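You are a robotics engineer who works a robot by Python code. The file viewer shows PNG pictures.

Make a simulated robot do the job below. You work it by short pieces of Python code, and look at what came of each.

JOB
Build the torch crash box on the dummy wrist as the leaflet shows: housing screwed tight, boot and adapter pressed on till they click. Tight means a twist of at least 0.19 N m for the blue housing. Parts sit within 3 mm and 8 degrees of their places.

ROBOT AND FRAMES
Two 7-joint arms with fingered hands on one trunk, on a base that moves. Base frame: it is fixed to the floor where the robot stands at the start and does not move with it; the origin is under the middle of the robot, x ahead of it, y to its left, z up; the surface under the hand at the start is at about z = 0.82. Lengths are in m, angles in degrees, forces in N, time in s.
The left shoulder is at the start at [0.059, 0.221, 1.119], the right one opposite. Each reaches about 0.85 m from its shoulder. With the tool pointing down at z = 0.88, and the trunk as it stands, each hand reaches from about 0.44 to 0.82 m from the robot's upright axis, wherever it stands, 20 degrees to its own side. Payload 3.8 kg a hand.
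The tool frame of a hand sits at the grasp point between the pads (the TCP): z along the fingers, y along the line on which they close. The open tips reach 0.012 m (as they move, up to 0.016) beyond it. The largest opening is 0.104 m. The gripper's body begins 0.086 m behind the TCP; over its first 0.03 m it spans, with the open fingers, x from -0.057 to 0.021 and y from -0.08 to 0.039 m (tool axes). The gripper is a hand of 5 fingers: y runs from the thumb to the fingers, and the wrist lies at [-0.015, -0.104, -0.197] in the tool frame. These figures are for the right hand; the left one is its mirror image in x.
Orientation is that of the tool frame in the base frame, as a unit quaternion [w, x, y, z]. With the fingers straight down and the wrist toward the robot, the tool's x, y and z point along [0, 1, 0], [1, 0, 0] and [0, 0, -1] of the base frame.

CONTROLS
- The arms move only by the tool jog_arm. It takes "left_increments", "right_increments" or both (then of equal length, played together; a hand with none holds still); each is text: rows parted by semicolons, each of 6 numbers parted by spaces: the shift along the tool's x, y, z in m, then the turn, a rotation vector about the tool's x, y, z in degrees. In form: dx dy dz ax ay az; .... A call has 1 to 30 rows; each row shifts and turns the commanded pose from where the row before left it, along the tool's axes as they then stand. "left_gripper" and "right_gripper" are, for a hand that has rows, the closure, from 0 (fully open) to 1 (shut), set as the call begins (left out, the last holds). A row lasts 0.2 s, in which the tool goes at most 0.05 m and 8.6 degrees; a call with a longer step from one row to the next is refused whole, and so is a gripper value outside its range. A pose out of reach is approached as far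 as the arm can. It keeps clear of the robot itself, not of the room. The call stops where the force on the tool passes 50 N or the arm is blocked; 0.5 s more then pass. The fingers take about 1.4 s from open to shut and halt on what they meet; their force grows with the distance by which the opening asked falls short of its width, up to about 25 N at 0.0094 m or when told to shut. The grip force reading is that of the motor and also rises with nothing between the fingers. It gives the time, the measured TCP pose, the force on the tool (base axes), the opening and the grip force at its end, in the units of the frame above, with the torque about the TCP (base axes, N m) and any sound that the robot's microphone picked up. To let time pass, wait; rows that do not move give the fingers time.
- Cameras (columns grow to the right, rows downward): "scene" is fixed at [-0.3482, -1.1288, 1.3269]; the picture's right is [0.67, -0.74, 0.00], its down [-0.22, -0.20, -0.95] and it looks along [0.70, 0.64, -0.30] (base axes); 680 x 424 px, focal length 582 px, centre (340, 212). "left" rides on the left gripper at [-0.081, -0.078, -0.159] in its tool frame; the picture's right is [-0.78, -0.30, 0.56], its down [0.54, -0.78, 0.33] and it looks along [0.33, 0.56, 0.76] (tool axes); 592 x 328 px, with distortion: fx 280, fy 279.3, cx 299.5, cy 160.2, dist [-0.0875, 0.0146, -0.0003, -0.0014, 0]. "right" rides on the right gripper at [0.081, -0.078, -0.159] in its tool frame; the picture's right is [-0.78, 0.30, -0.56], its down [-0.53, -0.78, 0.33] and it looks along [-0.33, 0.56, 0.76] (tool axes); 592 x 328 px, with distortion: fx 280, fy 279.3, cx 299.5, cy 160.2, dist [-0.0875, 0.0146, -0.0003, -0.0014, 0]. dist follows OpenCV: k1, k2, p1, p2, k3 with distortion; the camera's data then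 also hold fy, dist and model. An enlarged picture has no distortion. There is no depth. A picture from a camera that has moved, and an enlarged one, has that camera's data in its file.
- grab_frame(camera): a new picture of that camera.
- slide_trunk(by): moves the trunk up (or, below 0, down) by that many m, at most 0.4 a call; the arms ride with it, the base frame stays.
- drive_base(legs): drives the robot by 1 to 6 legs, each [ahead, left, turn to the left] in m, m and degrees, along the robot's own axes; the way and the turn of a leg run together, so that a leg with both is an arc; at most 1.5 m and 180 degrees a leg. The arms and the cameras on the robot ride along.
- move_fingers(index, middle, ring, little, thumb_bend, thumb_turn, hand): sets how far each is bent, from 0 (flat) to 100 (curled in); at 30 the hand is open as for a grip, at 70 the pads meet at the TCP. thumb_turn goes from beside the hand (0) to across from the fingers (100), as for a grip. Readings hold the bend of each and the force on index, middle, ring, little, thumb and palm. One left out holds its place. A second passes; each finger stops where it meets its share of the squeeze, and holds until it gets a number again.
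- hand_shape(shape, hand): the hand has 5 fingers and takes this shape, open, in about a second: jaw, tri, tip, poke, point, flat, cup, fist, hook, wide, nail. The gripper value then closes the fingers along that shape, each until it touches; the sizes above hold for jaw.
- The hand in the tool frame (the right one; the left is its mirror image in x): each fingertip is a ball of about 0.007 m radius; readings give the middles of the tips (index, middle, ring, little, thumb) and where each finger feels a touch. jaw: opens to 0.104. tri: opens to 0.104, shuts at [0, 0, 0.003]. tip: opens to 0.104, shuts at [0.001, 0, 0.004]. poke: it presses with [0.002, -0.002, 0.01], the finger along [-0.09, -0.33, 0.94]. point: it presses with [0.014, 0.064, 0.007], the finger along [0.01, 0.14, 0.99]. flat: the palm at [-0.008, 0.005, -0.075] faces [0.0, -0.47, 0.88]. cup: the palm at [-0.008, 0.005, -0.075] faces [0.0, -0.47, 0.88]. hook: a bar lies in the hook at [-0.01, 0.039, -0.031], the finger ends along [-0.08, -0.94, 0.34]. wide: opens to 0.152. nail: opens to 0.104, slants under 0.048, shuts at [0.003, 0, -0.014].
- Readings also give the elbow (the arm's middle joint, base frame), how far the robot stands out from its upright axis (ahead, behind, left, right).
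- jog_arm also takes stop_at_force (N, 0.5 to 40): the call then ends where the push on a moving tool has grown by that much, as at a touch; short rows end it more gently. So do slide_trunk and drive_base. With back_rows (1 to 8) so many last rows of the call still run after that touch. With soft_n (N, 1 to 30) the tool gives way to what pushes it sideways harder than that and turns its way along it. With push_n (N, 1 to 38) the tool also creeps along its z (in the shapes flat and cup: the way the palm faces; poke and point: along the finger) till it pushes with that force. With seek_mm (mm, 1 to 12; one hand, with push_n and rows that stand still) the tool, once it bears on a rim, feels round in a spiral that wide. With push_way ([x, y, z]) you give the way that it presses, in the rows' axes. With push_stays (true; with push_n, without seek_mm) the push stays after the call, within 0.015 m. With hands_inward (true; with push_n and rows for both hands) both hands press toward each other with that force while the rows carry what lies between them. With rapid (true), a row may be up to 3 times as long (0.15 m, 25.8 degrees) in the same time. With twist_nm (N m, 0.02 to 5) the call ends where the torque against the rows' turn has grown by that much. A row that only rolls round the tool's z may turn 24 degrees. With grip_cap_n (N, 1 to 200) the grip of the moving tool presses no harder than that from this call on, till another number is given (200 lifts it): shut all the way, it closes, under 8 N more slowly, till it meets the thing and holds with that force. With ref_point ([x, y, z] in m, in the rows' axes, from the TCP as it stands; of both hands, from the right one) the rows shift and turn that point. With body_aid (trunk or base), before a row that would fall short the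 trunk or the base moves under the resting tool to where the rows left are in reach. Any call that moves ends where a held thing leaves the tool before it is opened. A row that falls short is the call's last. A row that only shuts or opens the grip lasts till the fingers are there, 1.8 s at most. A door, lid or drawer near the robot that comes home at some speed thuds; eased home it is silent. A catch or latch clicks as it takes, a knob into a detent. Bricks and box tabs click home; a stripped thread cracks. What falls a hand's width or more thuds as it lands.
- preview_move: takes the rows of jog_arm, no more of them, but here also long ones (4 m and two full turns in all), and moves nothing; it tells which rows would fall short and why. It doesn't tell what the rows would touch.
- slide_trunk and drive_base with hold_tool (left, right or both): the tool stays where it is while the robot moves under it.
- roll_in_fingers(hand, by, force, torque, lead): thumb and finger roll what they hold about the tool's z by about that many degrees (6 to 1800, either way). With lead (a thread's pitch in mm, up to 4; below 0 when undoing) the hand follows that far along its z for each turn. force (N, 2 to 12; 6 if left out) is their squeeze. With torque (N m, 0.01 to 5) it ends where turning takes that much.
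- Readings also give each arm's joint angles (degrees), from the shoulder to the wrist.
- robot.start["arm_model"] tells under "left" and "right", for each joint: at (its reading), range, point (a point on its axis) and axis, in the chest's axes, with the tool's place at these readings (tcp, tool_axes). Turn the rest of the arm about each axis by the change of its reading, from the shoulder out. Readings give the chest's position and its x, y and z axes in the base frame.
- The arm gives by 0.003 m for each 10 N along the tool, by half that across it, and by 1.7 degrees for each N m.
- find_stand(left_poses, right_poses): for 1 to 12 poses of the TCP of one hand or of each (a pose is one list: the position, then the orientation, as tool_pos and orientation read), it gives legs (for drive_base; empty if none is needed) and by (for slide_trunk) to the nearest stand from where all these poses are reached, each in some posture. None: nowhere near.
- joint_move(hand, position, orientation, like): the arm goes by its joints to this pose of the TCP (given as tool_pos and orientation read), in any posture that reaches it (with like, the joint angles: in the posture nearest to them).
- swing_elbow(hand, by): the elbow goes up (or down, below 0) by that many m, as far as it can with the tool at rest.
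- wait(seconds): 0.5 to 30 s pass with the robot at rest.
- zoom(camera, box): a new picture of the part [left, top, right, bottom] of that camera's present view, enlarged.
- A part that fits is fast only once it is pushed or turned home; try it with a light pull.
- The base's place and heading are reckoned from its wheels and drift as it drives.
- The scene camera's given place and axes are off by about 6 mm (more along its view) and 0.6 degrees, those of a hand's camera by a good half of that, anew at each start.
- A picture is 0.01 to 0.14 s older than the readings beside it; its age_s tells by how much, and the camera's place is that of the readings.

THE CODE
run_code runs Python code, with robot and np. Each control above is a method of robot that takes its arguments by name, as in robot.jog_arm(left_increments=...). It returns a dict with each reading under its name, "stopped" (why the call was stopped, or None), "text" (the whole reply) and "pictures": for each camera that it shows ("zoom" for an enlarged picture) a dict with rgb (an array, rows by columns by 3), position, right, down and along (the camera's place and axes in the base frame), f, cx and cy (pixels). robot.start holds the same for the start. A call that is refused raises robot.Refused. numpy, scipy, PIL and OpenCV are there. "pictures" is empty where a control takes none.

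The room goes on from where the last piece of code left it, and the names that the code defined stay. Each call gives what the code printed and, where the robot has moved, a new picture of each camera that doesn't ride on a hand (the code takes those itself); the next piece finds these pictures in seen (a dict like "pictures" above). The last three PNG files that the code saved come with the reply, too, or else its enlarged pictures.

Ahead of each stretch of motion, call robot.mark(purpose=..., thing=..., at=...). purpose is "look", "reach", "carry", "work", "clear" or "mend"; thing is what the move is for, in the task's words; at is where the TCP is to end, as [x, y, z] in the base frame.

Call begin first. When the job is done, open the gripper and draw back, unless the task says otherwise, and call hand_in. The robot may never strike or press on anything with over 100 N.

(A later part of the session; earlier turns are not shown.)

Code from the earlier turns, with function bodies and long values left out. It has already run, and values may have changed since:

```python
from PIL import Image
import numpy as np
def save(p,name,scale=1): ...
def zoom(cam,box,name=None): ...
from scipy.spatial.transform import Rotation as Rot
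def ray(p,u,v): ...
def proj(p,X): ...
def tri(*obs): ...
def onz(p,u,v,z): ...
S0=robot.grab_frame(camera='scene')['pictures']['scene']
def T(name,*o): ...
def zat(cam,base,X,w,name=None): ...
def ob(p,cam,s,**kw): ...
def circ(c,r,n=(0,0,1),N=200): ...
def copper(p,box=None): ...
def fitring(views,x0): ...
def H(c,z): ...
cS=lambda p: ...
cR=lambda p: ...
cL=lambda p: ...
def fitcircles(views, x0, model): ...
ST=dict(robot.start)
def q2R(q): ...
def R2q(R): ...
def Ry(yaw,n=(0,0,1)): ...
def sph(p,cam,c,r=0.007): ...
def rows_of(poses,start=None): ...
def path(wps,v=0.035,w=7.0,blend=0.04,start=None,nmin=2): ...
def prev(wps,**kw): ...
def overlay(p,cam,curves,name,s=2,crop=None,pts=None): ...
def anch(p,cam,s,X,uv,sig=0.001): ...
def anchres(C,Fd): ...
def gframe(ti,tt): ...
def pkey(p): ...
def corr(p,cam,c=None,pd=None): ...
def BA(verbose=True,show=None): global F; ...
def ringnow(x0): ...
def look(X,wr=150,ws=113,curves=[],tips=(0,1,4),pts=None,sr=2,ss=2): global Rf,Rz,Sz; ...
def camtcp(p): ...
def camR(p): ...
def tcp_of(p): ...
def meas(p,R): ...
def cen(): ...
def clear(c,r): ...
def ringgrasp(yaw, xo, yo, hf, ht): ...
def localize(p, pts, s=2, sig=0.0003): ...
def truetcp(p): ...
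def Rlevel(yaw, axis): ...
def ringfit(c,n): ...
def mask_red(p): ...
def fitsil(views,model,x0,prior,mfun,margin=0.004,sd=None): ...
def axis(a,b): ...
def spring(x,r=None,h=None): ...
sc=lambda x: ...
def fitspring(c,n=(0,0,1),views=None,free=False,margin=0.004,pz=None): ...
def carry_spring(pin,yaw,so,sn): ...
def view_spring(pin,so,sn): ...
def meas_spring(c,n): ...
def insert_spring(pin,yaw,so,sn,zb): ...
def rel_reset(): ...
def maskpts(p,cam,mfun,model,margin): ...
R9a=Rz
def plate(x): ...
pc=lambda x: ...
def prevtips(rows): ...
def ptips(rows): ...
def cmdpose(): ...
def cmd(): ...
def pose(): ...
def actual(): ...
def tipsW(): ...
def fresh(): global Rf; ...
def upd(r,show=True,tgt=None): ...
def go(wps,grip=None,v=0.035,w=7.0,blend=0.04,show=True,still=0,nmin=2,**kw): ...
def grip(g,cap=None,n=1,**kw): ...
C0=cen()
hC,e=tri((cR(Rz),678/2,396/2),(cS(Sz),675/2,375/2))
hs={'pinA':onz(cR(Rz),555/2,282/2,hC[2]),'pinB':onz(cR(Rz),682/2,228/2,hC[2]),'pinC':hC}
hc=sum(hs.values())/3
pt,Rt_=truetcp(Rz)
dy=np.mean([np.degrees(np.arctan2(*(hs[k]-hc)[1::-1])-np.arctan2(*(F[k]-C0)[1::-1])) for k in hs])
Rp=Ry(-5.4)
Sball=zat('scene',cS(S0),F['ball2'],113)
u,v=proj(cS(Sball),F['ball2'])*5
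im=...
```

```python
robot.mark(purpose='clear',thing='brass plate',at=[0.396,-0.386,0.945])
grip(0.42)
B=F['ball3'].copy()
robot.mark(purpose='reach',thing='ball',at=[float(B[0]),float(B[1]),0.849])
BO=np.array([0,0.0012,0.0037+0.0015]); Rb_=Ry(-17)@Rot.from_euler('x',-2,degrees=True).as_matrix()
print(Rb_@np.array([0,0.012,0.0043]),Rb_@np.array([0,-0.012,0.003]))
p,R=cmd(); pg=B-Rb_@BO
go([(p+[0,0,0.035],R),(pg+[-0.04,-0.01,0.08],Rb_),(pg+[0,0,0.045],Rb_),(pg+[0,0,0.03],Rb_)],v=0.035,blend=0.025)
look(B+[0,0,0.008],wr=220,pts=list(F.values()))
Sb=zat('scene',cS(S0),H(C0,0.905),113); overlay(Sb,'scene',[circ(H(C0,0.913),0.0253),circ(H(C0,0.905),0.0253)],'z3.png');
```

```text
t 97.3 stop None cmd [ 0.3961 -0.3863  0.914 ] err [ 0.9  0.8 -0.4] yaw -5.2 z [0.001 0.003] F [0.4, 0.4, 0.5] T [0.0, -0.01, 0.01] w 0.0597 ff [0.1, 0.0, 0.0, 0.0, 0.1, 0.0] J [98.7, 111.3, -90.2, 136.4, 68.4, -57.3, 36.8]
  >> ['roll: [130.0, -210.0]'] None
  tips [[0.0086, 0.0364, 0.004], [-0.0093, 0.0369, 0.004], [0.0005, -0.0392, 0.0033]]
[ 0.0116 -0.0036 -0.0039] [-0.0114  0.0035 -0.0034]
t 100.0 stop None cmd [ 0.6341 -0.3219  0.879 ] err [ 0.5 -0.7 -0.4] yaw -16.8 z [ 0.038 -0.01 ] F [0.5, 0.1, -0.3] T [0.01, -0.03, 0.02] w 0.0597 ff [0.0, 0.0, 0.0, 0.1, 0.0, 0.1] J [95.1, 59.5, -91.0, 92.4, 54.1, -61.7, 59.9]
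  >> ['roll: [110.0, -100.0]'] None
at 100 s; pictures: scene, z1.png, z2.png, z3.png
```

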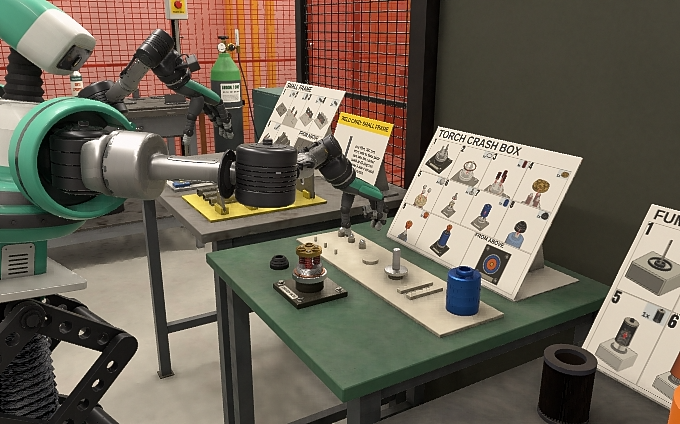

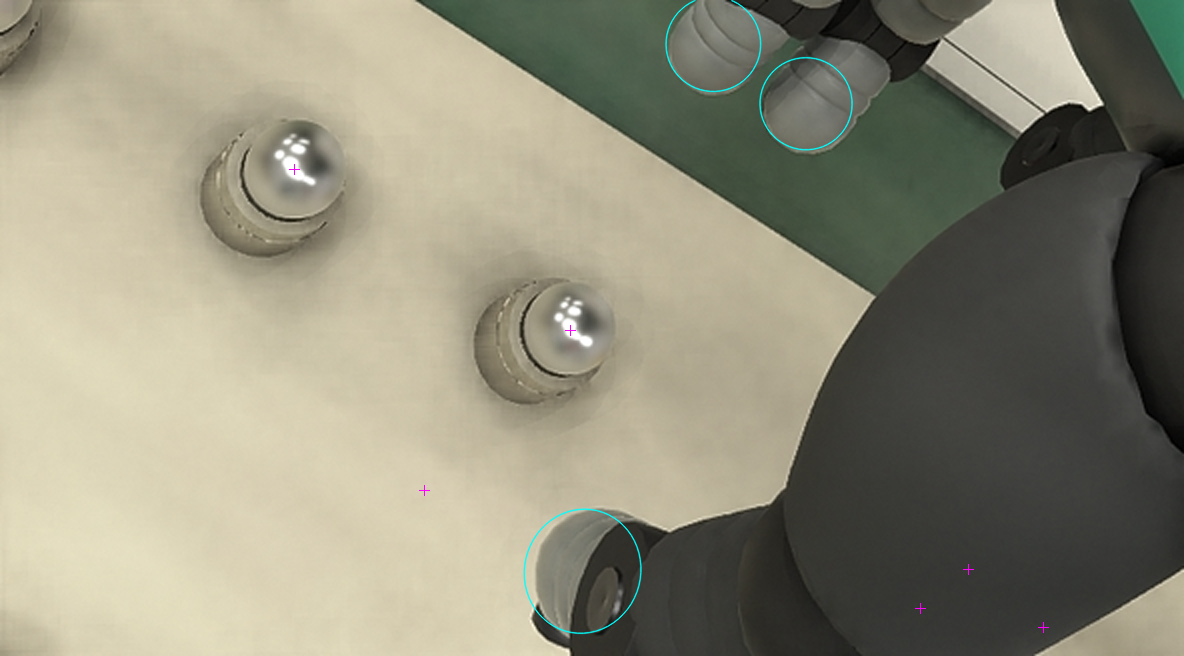

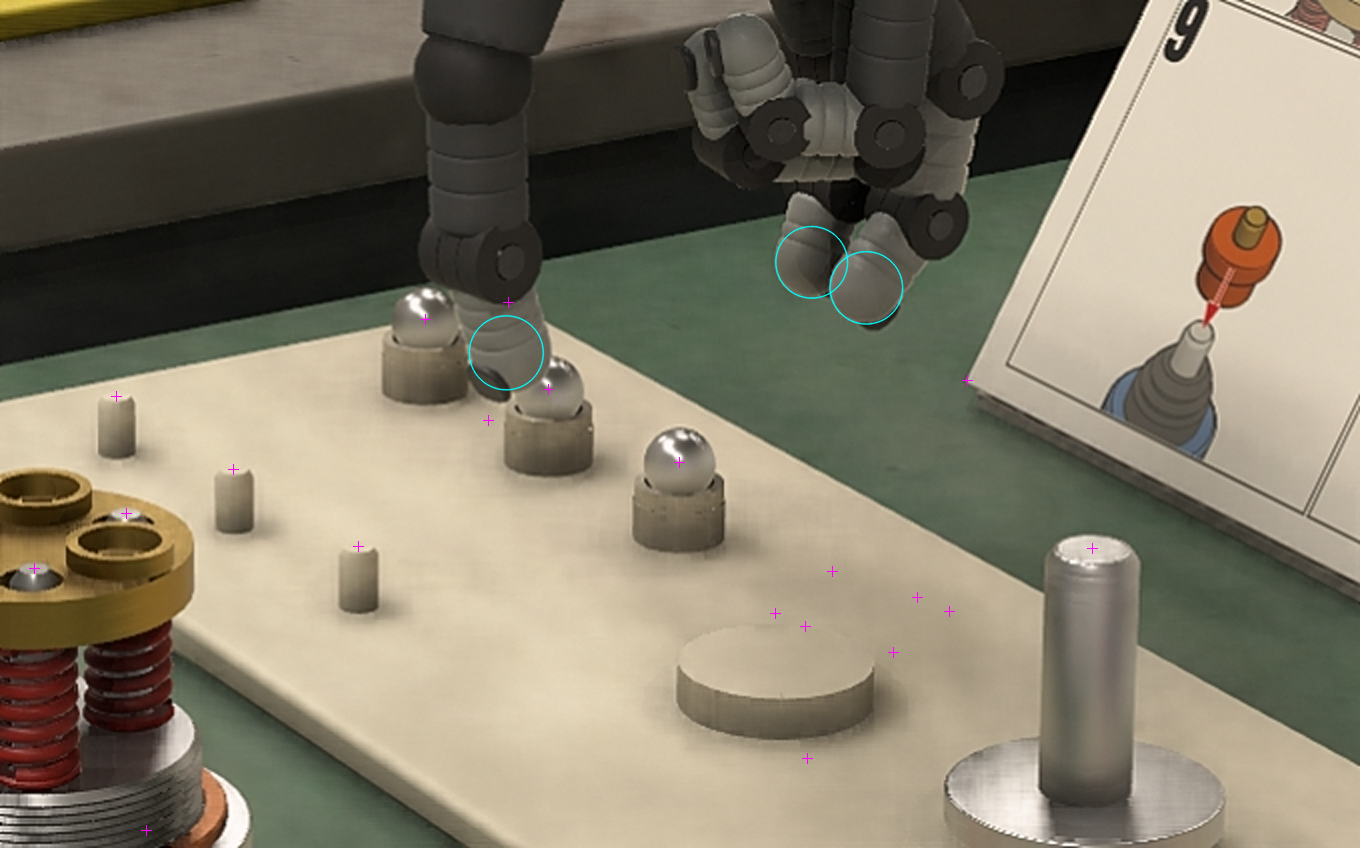

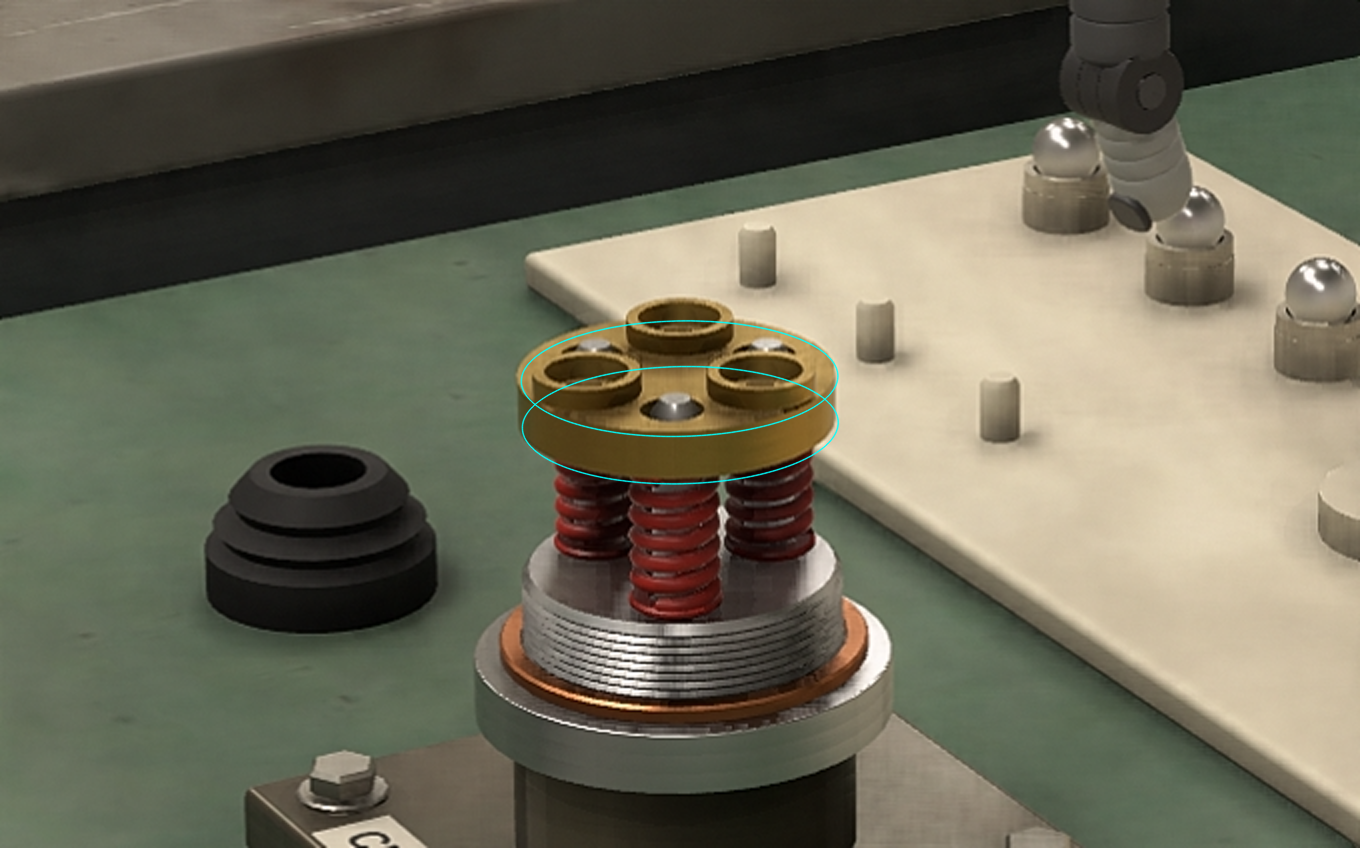

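```python
ob(Rz,'right',2,ball3=(570,328),ball2=(296,169))
Splate=Sb
go([(pg+[0,0,0.012],Rb_),(pg,Rb_)],grip=0.76,v=0.006,blend=0.003,grip_cap_n=3)
def ballview(B,wr=130):
    global Rz,Sz
    Rz=zat('right',cR(Rf),B,wr); Sz=zat('scene',cS(S0),B,113); tw=tipsW()
    overlay(Rz,'right',[sph(Rz,'right',B,0.007)],'z1.png',pts=[tw[0],tw[1],tw[4]])
    im=overlay(Sz,'scene',[sph(Sz,'scene',B,0.007)],None,s=4,pts=[tw[0],tw[1],tw[4]]); Image.fromarray(im[450:1150,850:1870]).save('z2.png')
    p,R=tcp_of(Rz); print('B in tool',R.T@(B-p),'tips',[ST['right_fingertips'][i] for i in (0,1,4)])
ballview(B)
```

```text
t 102.0 stop None cmd [ 0.6341 -0.3219  0.849 ] err [-0.2  1.   1.2] yaw -16.8 z [ 0.035 -0.011] F [0.1, 1.0, 0.6] T [-0.02, 0.02, -0.03] w 0.0227 ff [0.0, 0.0, 0.0, 0.0, 0.0, 0.0] J [93.4, 58.6, -93.6, 91.2, 52.0, -58.4, 62.3]
  >> ['roll: [110.0, -100.0]'] None
B in tool [-0.0009  0.0015  0.0066] tips [[0.0091, 0.0185, 0.003], [-0.0093, 0.0186, 0.0042], [0.0001, -0.02, 0.0036]]
at 102 s; pictures: scene, z1.png, z2.png
```

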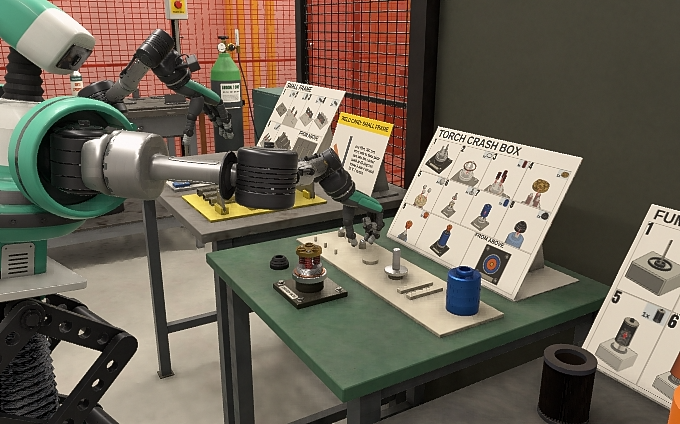

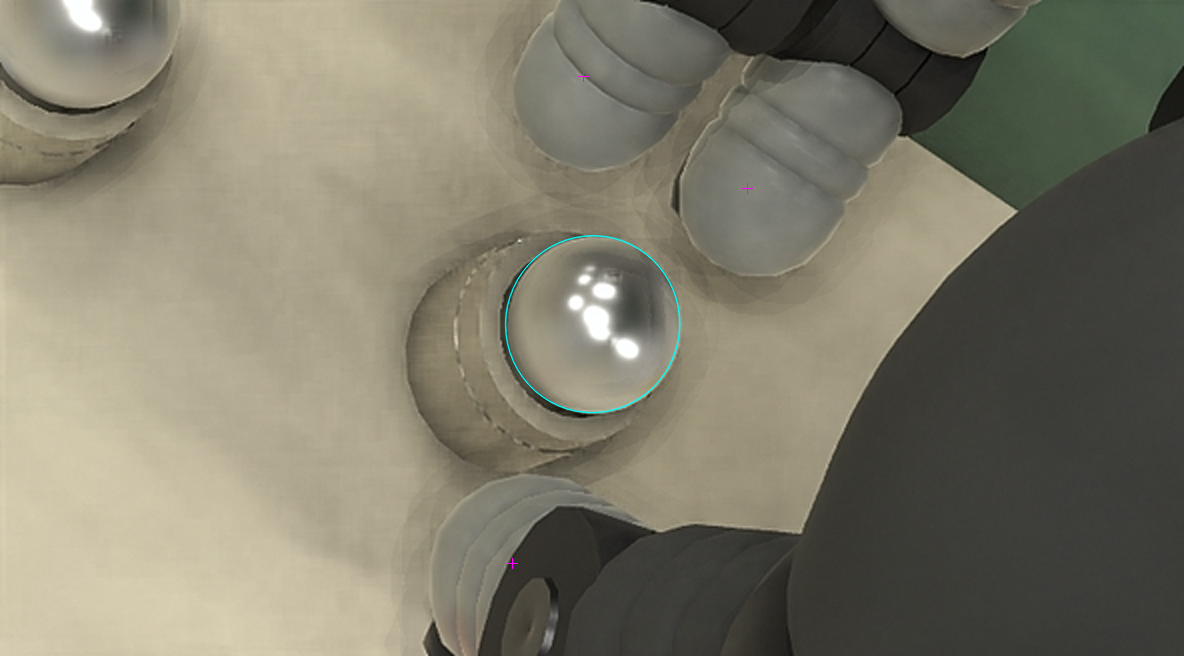

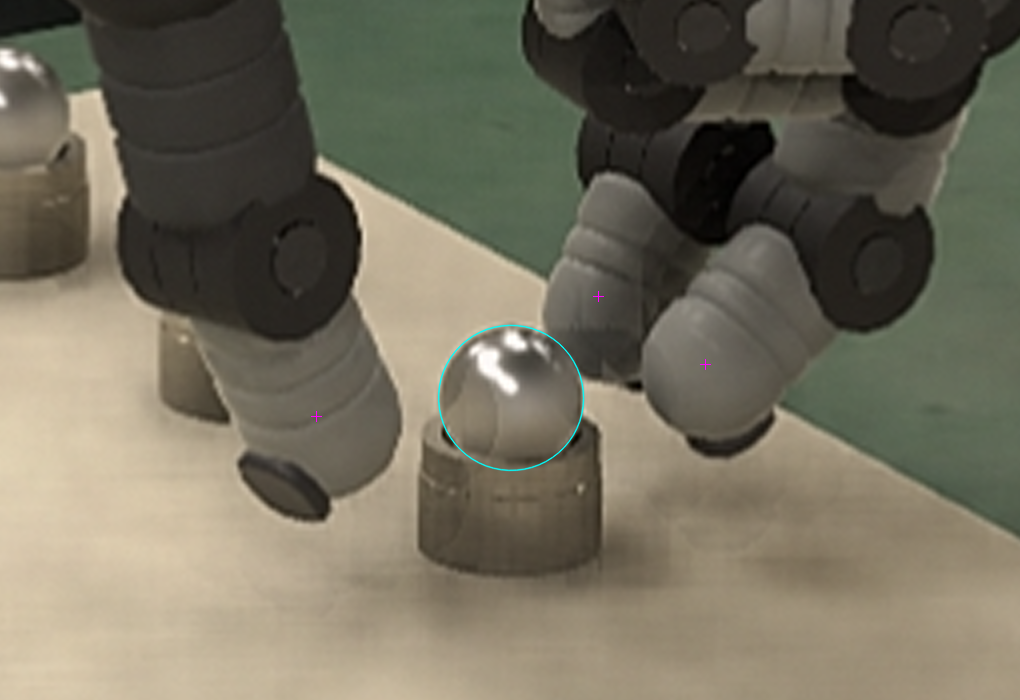

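```python
p,R=cmd()
go([(p+R@np.array([-0.0005,0,0.0011]),R)],grip=0.80)
grip(1.0,cap=3)
ballview(B)
```

```text
t 102.8 stop None cmd [ 0.634  -0.3224  0.8479] err [1.1 1.  0.6] yaw -16.8 z [ 0.035 -0.01 ] F [0.1, -0.2, 0.0] T [0.03, -0.02, 0.03] w 0.0192 ff [0.0, 0.0, 0.1, 0.0, 0.0, 0.0] J [93.3, 58.6, -93.6, 91.0, 51.9, -58.2, 62.4]
  >> ['roll: [110.0, -100.0]'] None
t 104.1 stop None cmd [ 0.634  -0.3224  0.8479] err [0.7 1.3 0.7] yaw -16.8 z [ 0.036 -0.01 ] F [1.0, -0.4, 0.7] T [-0.01, 0.0, -0.01] w 0.0059 ff [2.4, 2.4, 0.0, 0.0, 3.0, 0.0] J [93.3, 58.7, -93.6, 91.3, 51.8, -58.3, 62.4]
  >> ['roll: [110.0, -100.0]'] [[0.0055, 0.0073, 0.0042], [-0.0052, 0.007, 0.0073], None, None, [-0.0006, -0.0063, 0.0037]]
  tips [[0.0091, 0.011, 0.0039], [-0.0099, 0.0108, 0.0044], [0.0004, -0.0106, 0.0028]]
B in tool [-0.0015  0.0001  0.0052] tips [[0.0091, 0.011, 0.0039], [-0.0099, 0.0108, 0.0044], [0.0004, -0.0106, 0.0028]]
at 104 s; pictures: scene, z1.png, z2.png
```

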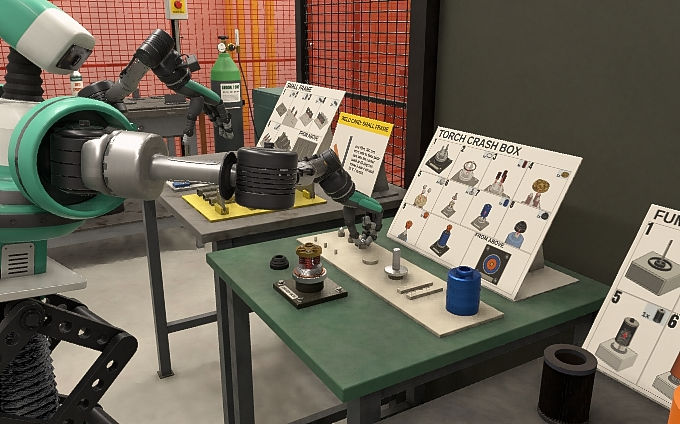

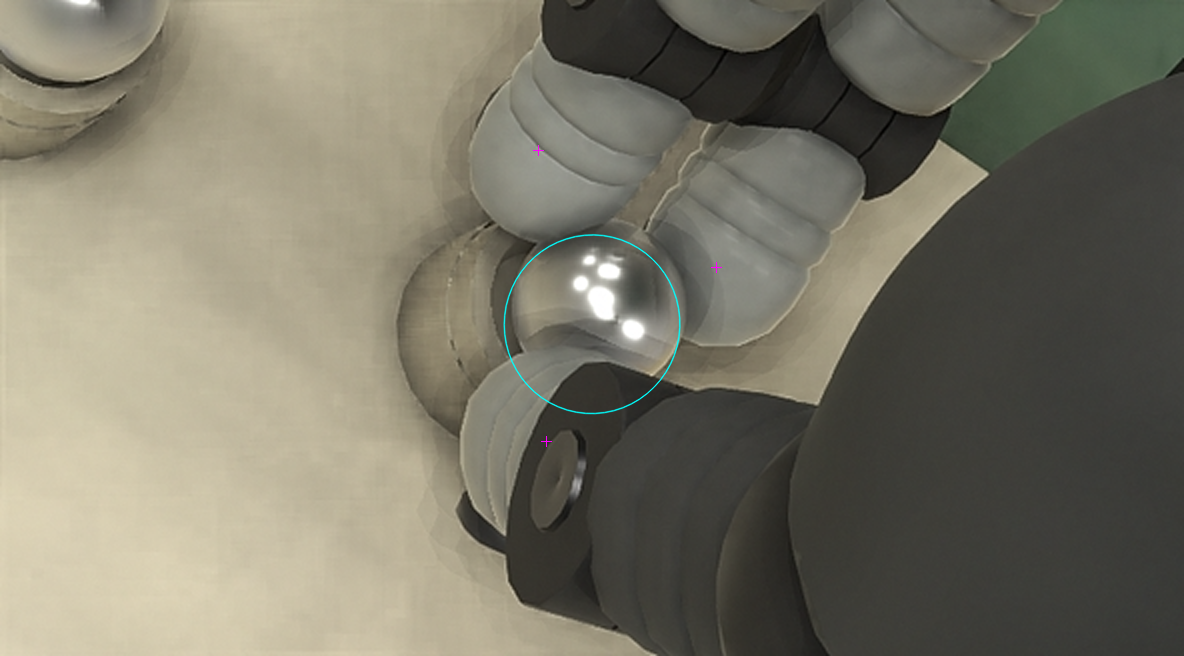

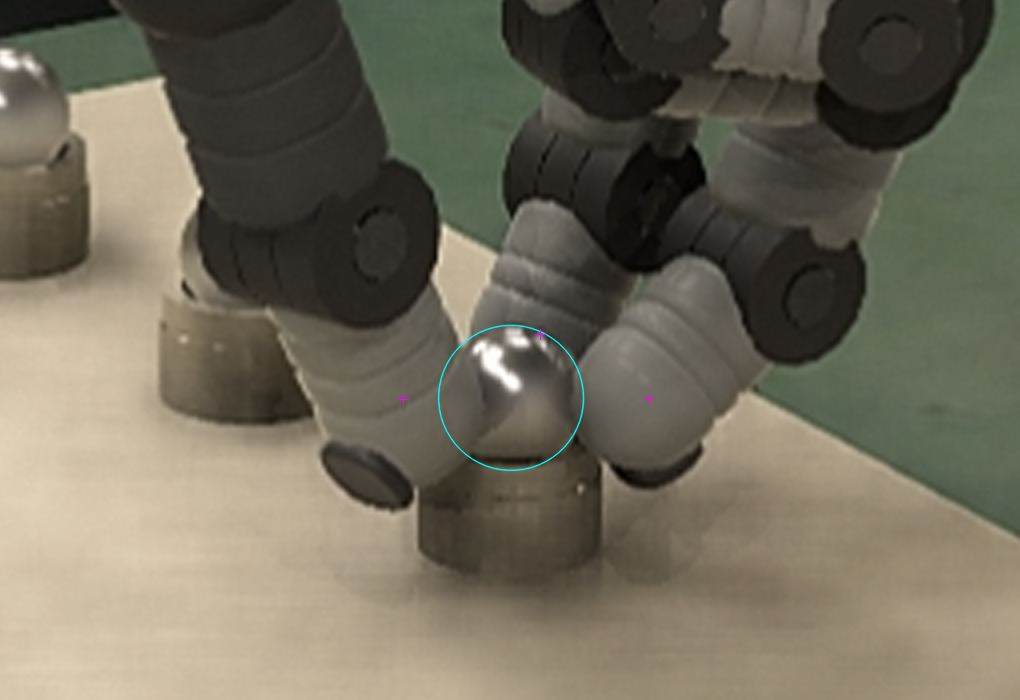

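```python
robot.mark(purpose='carry',thing='ball',at=[0.380,-0.382,0.929])
p,R=cmd()
go([(p+[0,0,0.005],R)],v=0.002)
ballview(B+[0,0,0.005])
```

```text
t 105.4 stop None cmd [ 0.634  -0.3224  0.8529] err [-0.5  0.4 -0.4] yaw -16.9 z [ 0.035 -0.011] F [-0.1, 0.1, 0.4] T [0.01, 0.03, 0.01] w 0.0056 ff [1.8, 1.6, 0.0, 0.1, 3.0, 0.1] J [93.5, 59.0, -93.3, 91.5, 52.1, -58.6, 62.1]
  >> ['roll: [110.0, -100.0]'] [[0.0045, 0.0066, 0.0039], [-0.004, 0.0058, 0.0048], None, None, [0.0, -0.0051, 0.004]]
B in tool [0.     0.0017 0.0042] tips [[0.0089, 0.0106, 0.0039], [-0.009, 0.0098, 0.0039], [0.0004, -0.0106, 0.0028]]
at 105 s; pictures: scene, z1.png, z2.png
```

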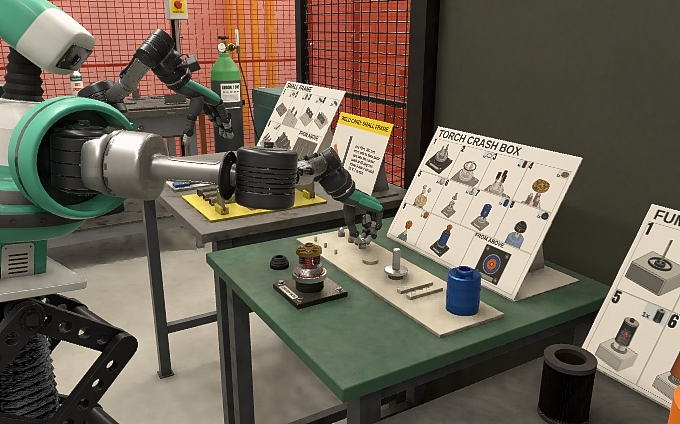

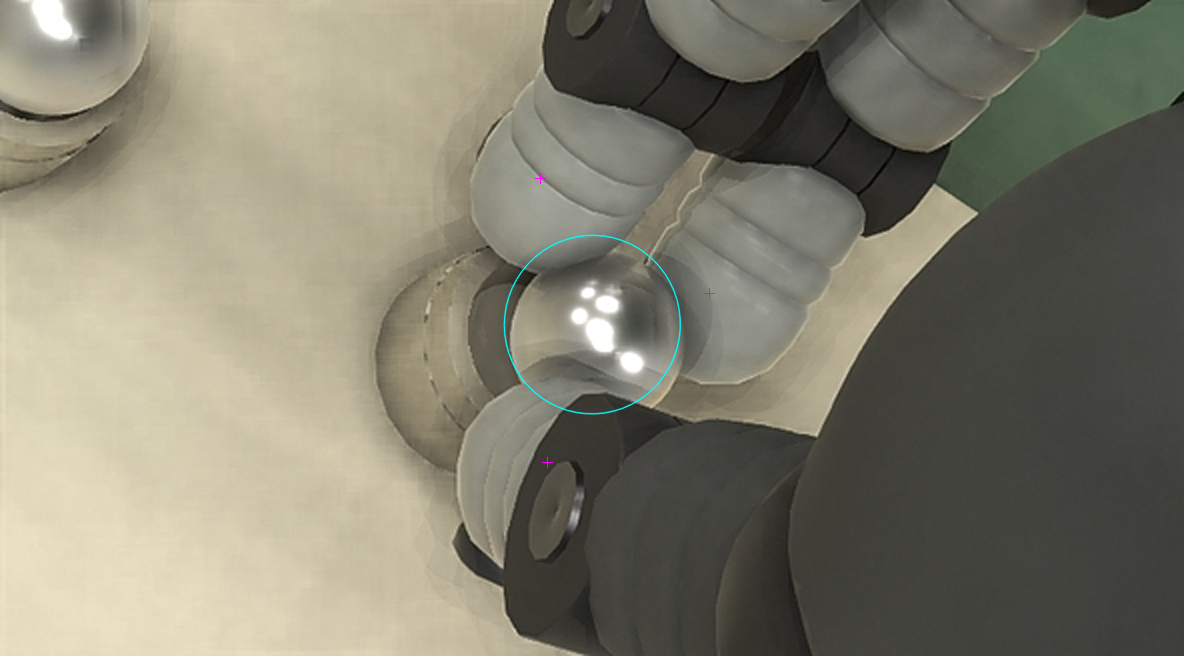

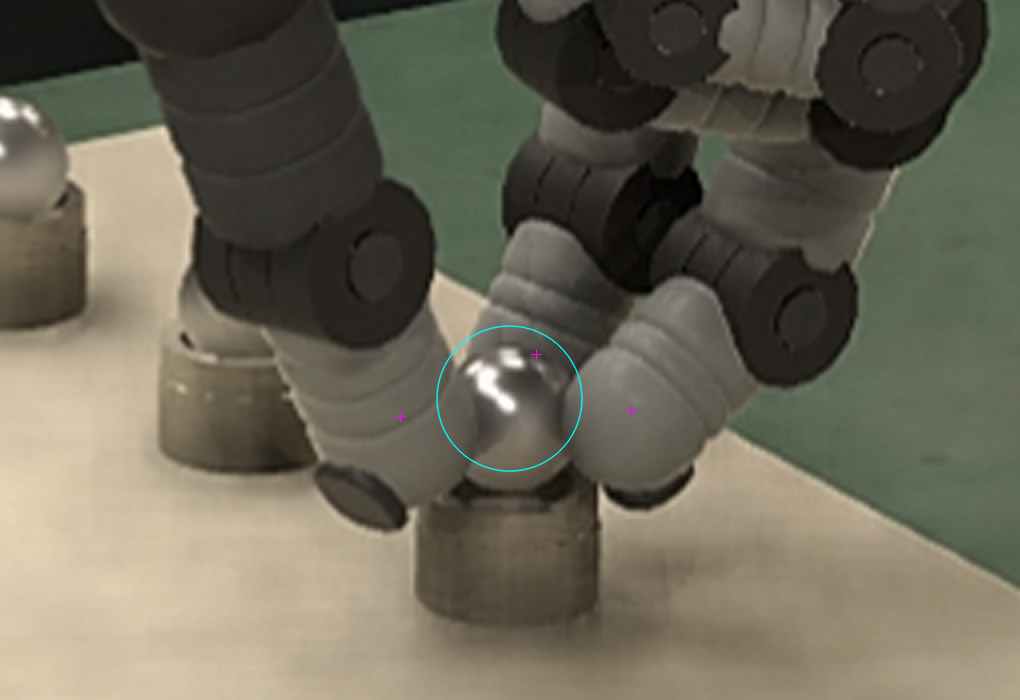

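```python
ZPL=0.9137; ZBALL=ZPL+0.007
CUP={a:H(C0,ZBALL)+[-0.0002,0.0003,0]+0.016*np.array([np.cos(np.radians(a)),np.sin(np.radians(a)),0]) for a in (162.7,-77.3,42.7)}
for a,uv in ((162.7,(586,368)),(-77.3,(762,367)),(42.7,(679,313))): print(CUP[a],onz(cS(Splate),uv[0]/2,uv[1]/2,ZPL+0.0035))
bo=np.array([-0.0002,0.0012,0.005])
def Rball(yaw): return Ry(yaw)@Rot.from_euler('x',-2,degrees=True).as_matrix()
def carry_ball(a,yaw,h=0.011):
    p,R=cmd(); Rp=Rball(yaw); pp=CUP[a]+[0,0,h]-Rp@bo; d=p-pp; d[2]=0; d/=np.linalg.norm(d)
    go([(p+[0,0,0.04],R),(pp+d*0.05+[0,0,0.018],Rp),(pp+[0,0,0.014],Rp),(pp,Rp)],v=0.027,blend=0.025)
    cupview(a)
def cupview(a):
    global Rz,Sz
    p,R=actual(); b=p+R@bo; X=(b+CUP[a])/2
    Rz=zat('right',cR(Rf),X,200); Sz=zat('scene',cS(S0),X,113)
    cv=[circ(c-[0,0,0.0035],0.0067) for c in CUP.values()]
    overlay(Rz,'right',[sph(Rz,'right',b,0.007)]+cv,'z1.png',pts=[F[k] for k in('pinA','pinB','pinC','boltF','boltL','labA')])
    im=overlay(Sz,'scene',[sph(Sz,'scene',b,0.007)]+cv,None,s=3); Image.fromarray(im[300:1000,500:1540]).save('z2.png')
    print('ball',b,'cup',CUP[a])
carry_ball(162.7,-17)
```

```text
[ 0.38   -0.3821  0.9207] [ 0.3808 -0.3809  0.9172]
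[ 0.3988 -0.4025  0.9207] [ 0.3999 -0.4013  0.9172]
[ 0.407  -0.376   0.9207] [ 0.4082 -0.3745  0.9172]
t 108.7 stop None cmd [ 0.3788 -0.3815  0.9367] err [0.9 1.2 1.4] yaw -16.8 z [ 0.036 -0.011] F [0.7, -0.2, 0.0] T [0.01, 0.01, 0.0] w 0.0074 ff [1.7, 2.6, 0.0, 0.0, 3.4, 0.0] J [102.9, 113.8, -89.9, 143.6, 61.6, -66.7, 52.3]
  >> ['roll: [0.0, -220.0]'] [[0.0051, 0.0058, 0.0037], [-0.0039, 0.0069, 0.0042], None, None, [-0.0005, -0.0057, 0.0043]]
ball [ 0.3809 -0.3809  0.9331] cup [ 0.38   -0.3821  0.9207]
at 109 s; pictures: scene, z1.png, z2.png
```

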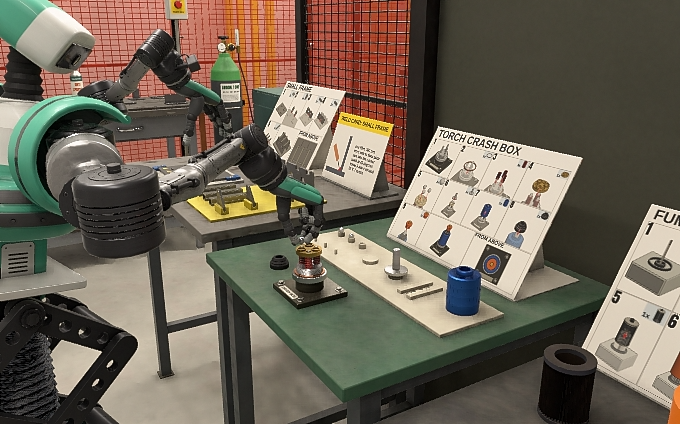

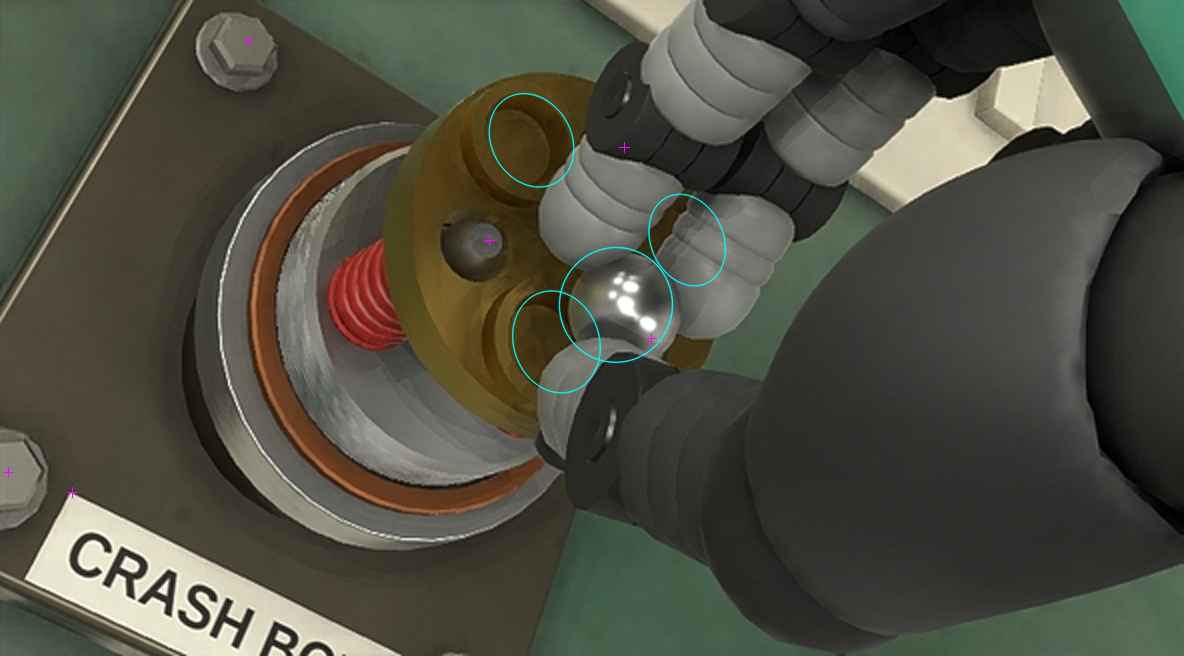

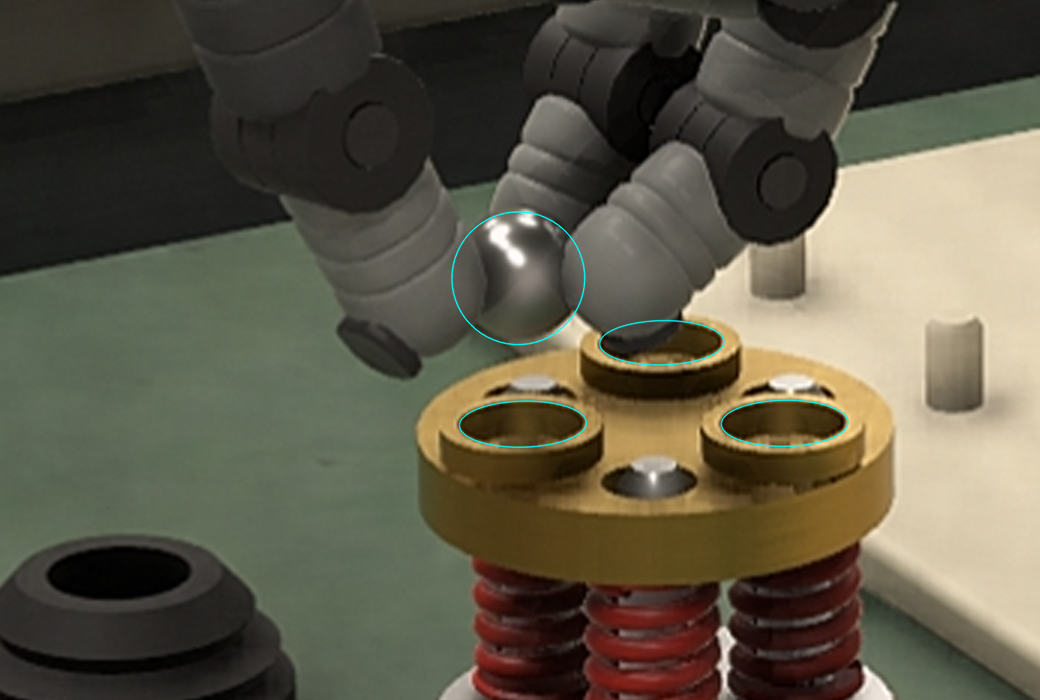

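```python
p,R=cmd()
go([(p+[0,0,-0.0095],R)],v=0.0025,stop_at_force=3)
cupview(162.7)
```

```text
t 110.1 stop None cmd [ 0.3788 -0.3815  0.9272] err [-0.5 -0.7  1. ] yaw -16.8 z [ 0.035 -0.011] F [0.5, -0.1, 0.6] T [-0.06, 0.04, -0.03] w 0.0059 ff [1.5, 2.7, 0.1, 0.0, 3.3, 0.0] J [101.7, 114.1, -91.4, 143.6, 59.6, -64.9, 53.1]
  >> ['roll: [0.0, -220.0]'] [[0.005, 0.0054, 0.0048], [-0.0042, 0.0063, 0.0062], None, None, [-0.0003, -0.0052, 0.0038]]
ball [ 0.3795 -0.3828  0.9233] cup [ 0.38   -0.3821  0.9207]
at 110 s; pictures: scene, z1.png, z2.png
```

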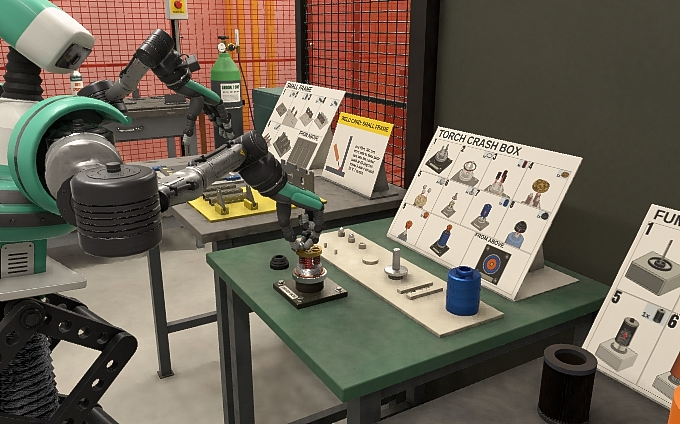

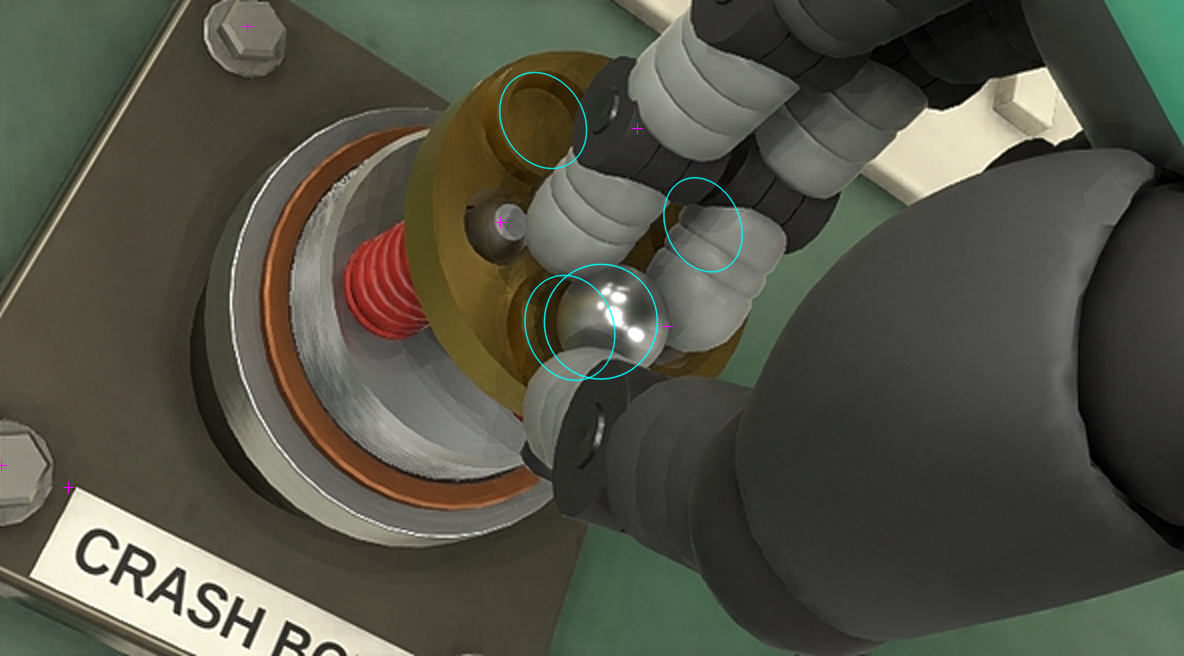

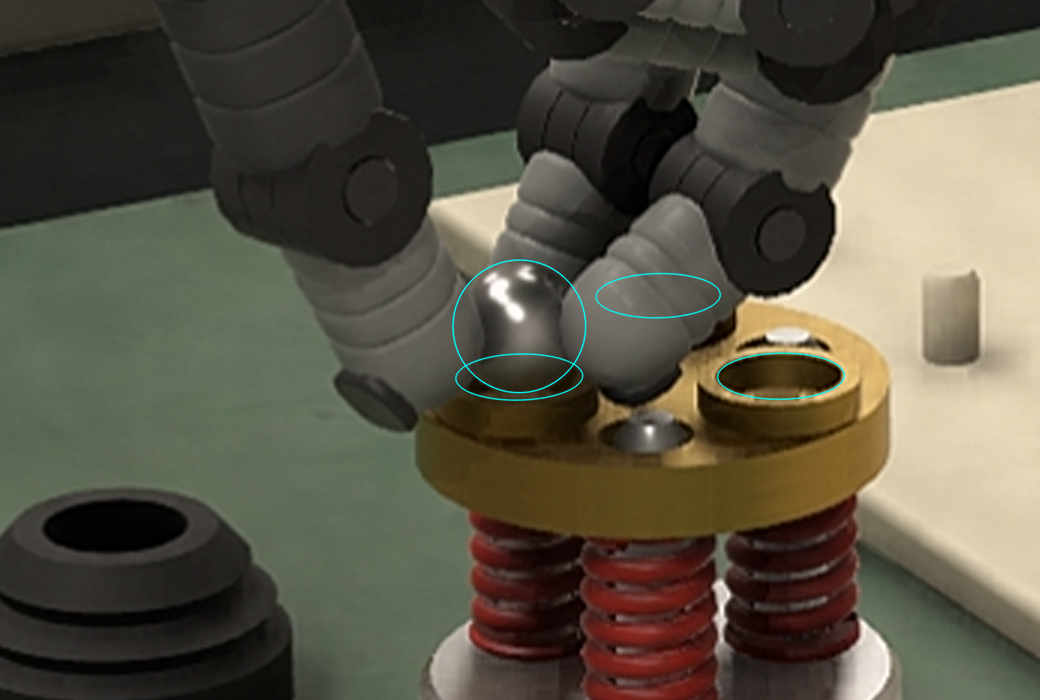

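```python
robot.mark(purpose='clear',thing='ball',at=[0.379,-0.381,0.96])
grip(0.86)
cupview(162.7)
```

```text
t 111.7 stop None cmd [ 0.3788 -0.3815  0.9272] err [-0.4 -0.6  1. ] yaw -16.8 z [ 0.035 -0.01 ] F [0.4, 0.5, -0.2] T [-0.02, 0.0, -0.01] w 0.0169 ff [0.0, 0.1, 0.0, 0.1, 0.0, 0.0] J [101.7, 114.0, -91.4, 143.6, 59.6, -64.9, 53.1]
  >> ['roll: [0.0, -220.0]'] None
  tips [[0.0082, 0.0135, 0.0043], [-0.0092, 0.0138, 0.0042], [0.0, -0.0152, 0.0035]]
ball [ 0.3796 -0.3827  0.9232] cup [ 0.38   -0.3821  0.9207]
at 112 s; pictures: scene, z1.png, z2.png
```

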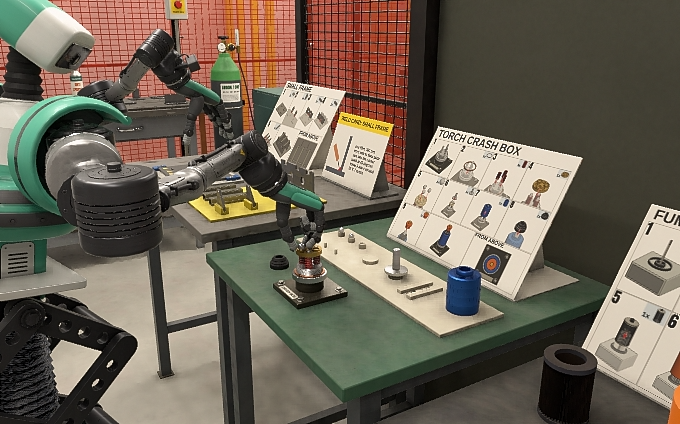

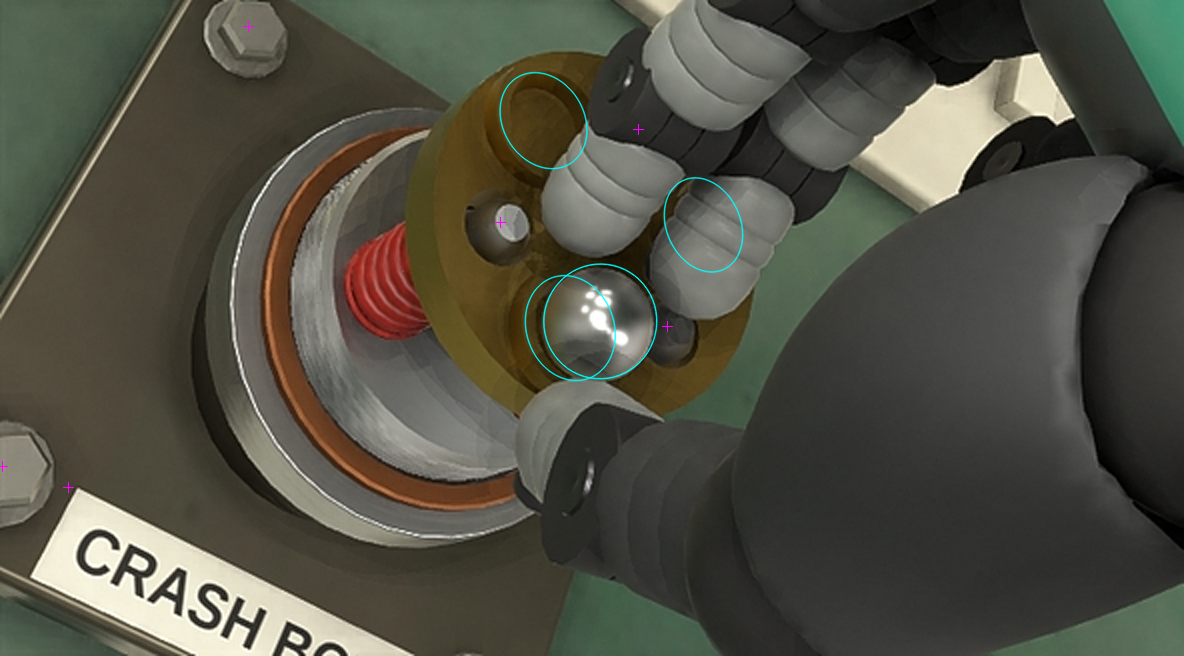

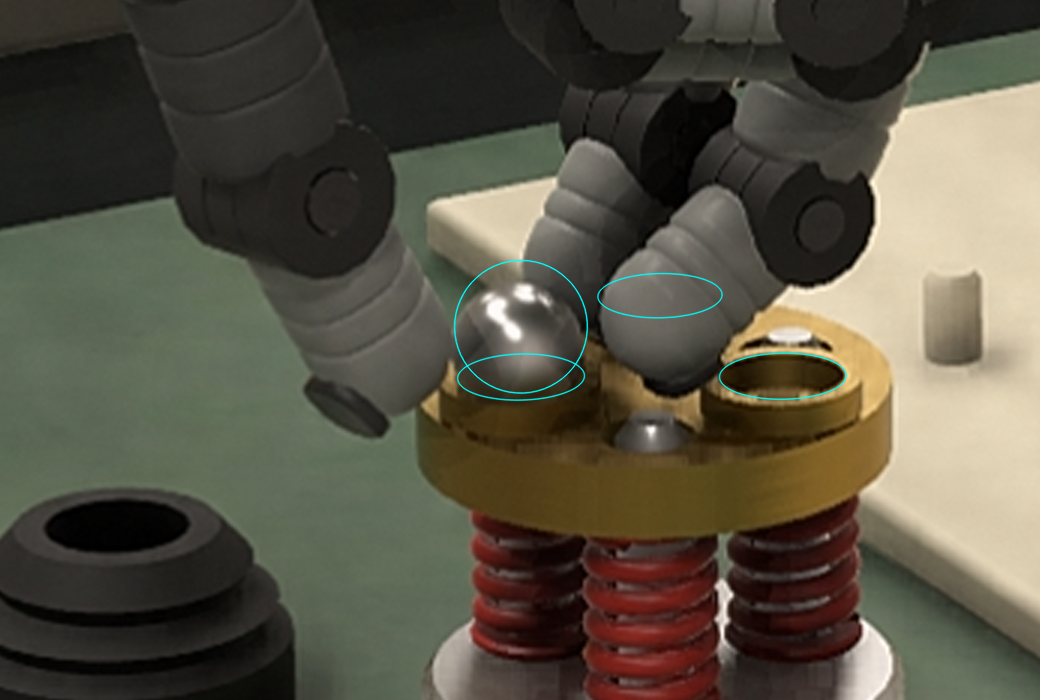

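```python
def to_ball(B,yaw=-17):
    global pg,Rb_
    robot.mark(purpose='reach',thing='ball',at=[float(B[0]),float(B[1]),0.848])
    Rb_=Rball(yaw); pg=B-Rb_@np.array([0.0003,0.0015,0.0041]); p,R=cmd(); d=p-pg; d[2]=0; d/=np.linalg.norm(d)
    ps=[(p+[0,0,0.002],R),(p+[0,0,0.007],R),(p+[0,0,0.015],R)]
    ps+=path([(p+[0,0,0.035],R),(pg+d*0.045+[0,0,0.08],Rb_),(pg+[0,0,0.045],Rb_),(pg+[0,0,0.022],Rb_)],v=0.035,blend=0.025,start=ps[-1])
    upd(robot.jog_arm(right_increments=rows_of(ps)),tgt=ps[-1])
    ballview(B,200)
    Sb=zat('scene',cS(S0),H(C0,0.915),113); im=overlay(Sb,'scene',[sph(Sb,'scene',c,0.007) for c in CUP.values()],None,s=3); Image.fromarray(im[350:850,650:1400]).save('z3.png')
B=F['ball2'].copy(); to_ball(B)
```

```text
t 115.8 stop None cmd [ 0.6481 -0.2762  0.8698] err [-1.8  1.1  0.9] yaw -16.8 z [ 0.036 -0.009] F [0.0, 0.9, 0.1] T [0.01, 0.01, 0.0] w 0.0171 ff [0.0, 0.0, 0.0, 0.1, 0.1, 0.0] J [94.5, 52.7, -91.8, 90.5, 51.6, -63.7, 65.1]
  >> ['roll: [100.0, -110.0]'] None
B in tool [-0.0011  0.0025  0.0274] tips [[0.0082, 0.0135, 0.0043], [-0.0092, 0.0138, 0.0042], [0.0, -0.0152, 0.0035]]
at 116 s; pictures: scene, z1.png, z2.png, z3.png
```

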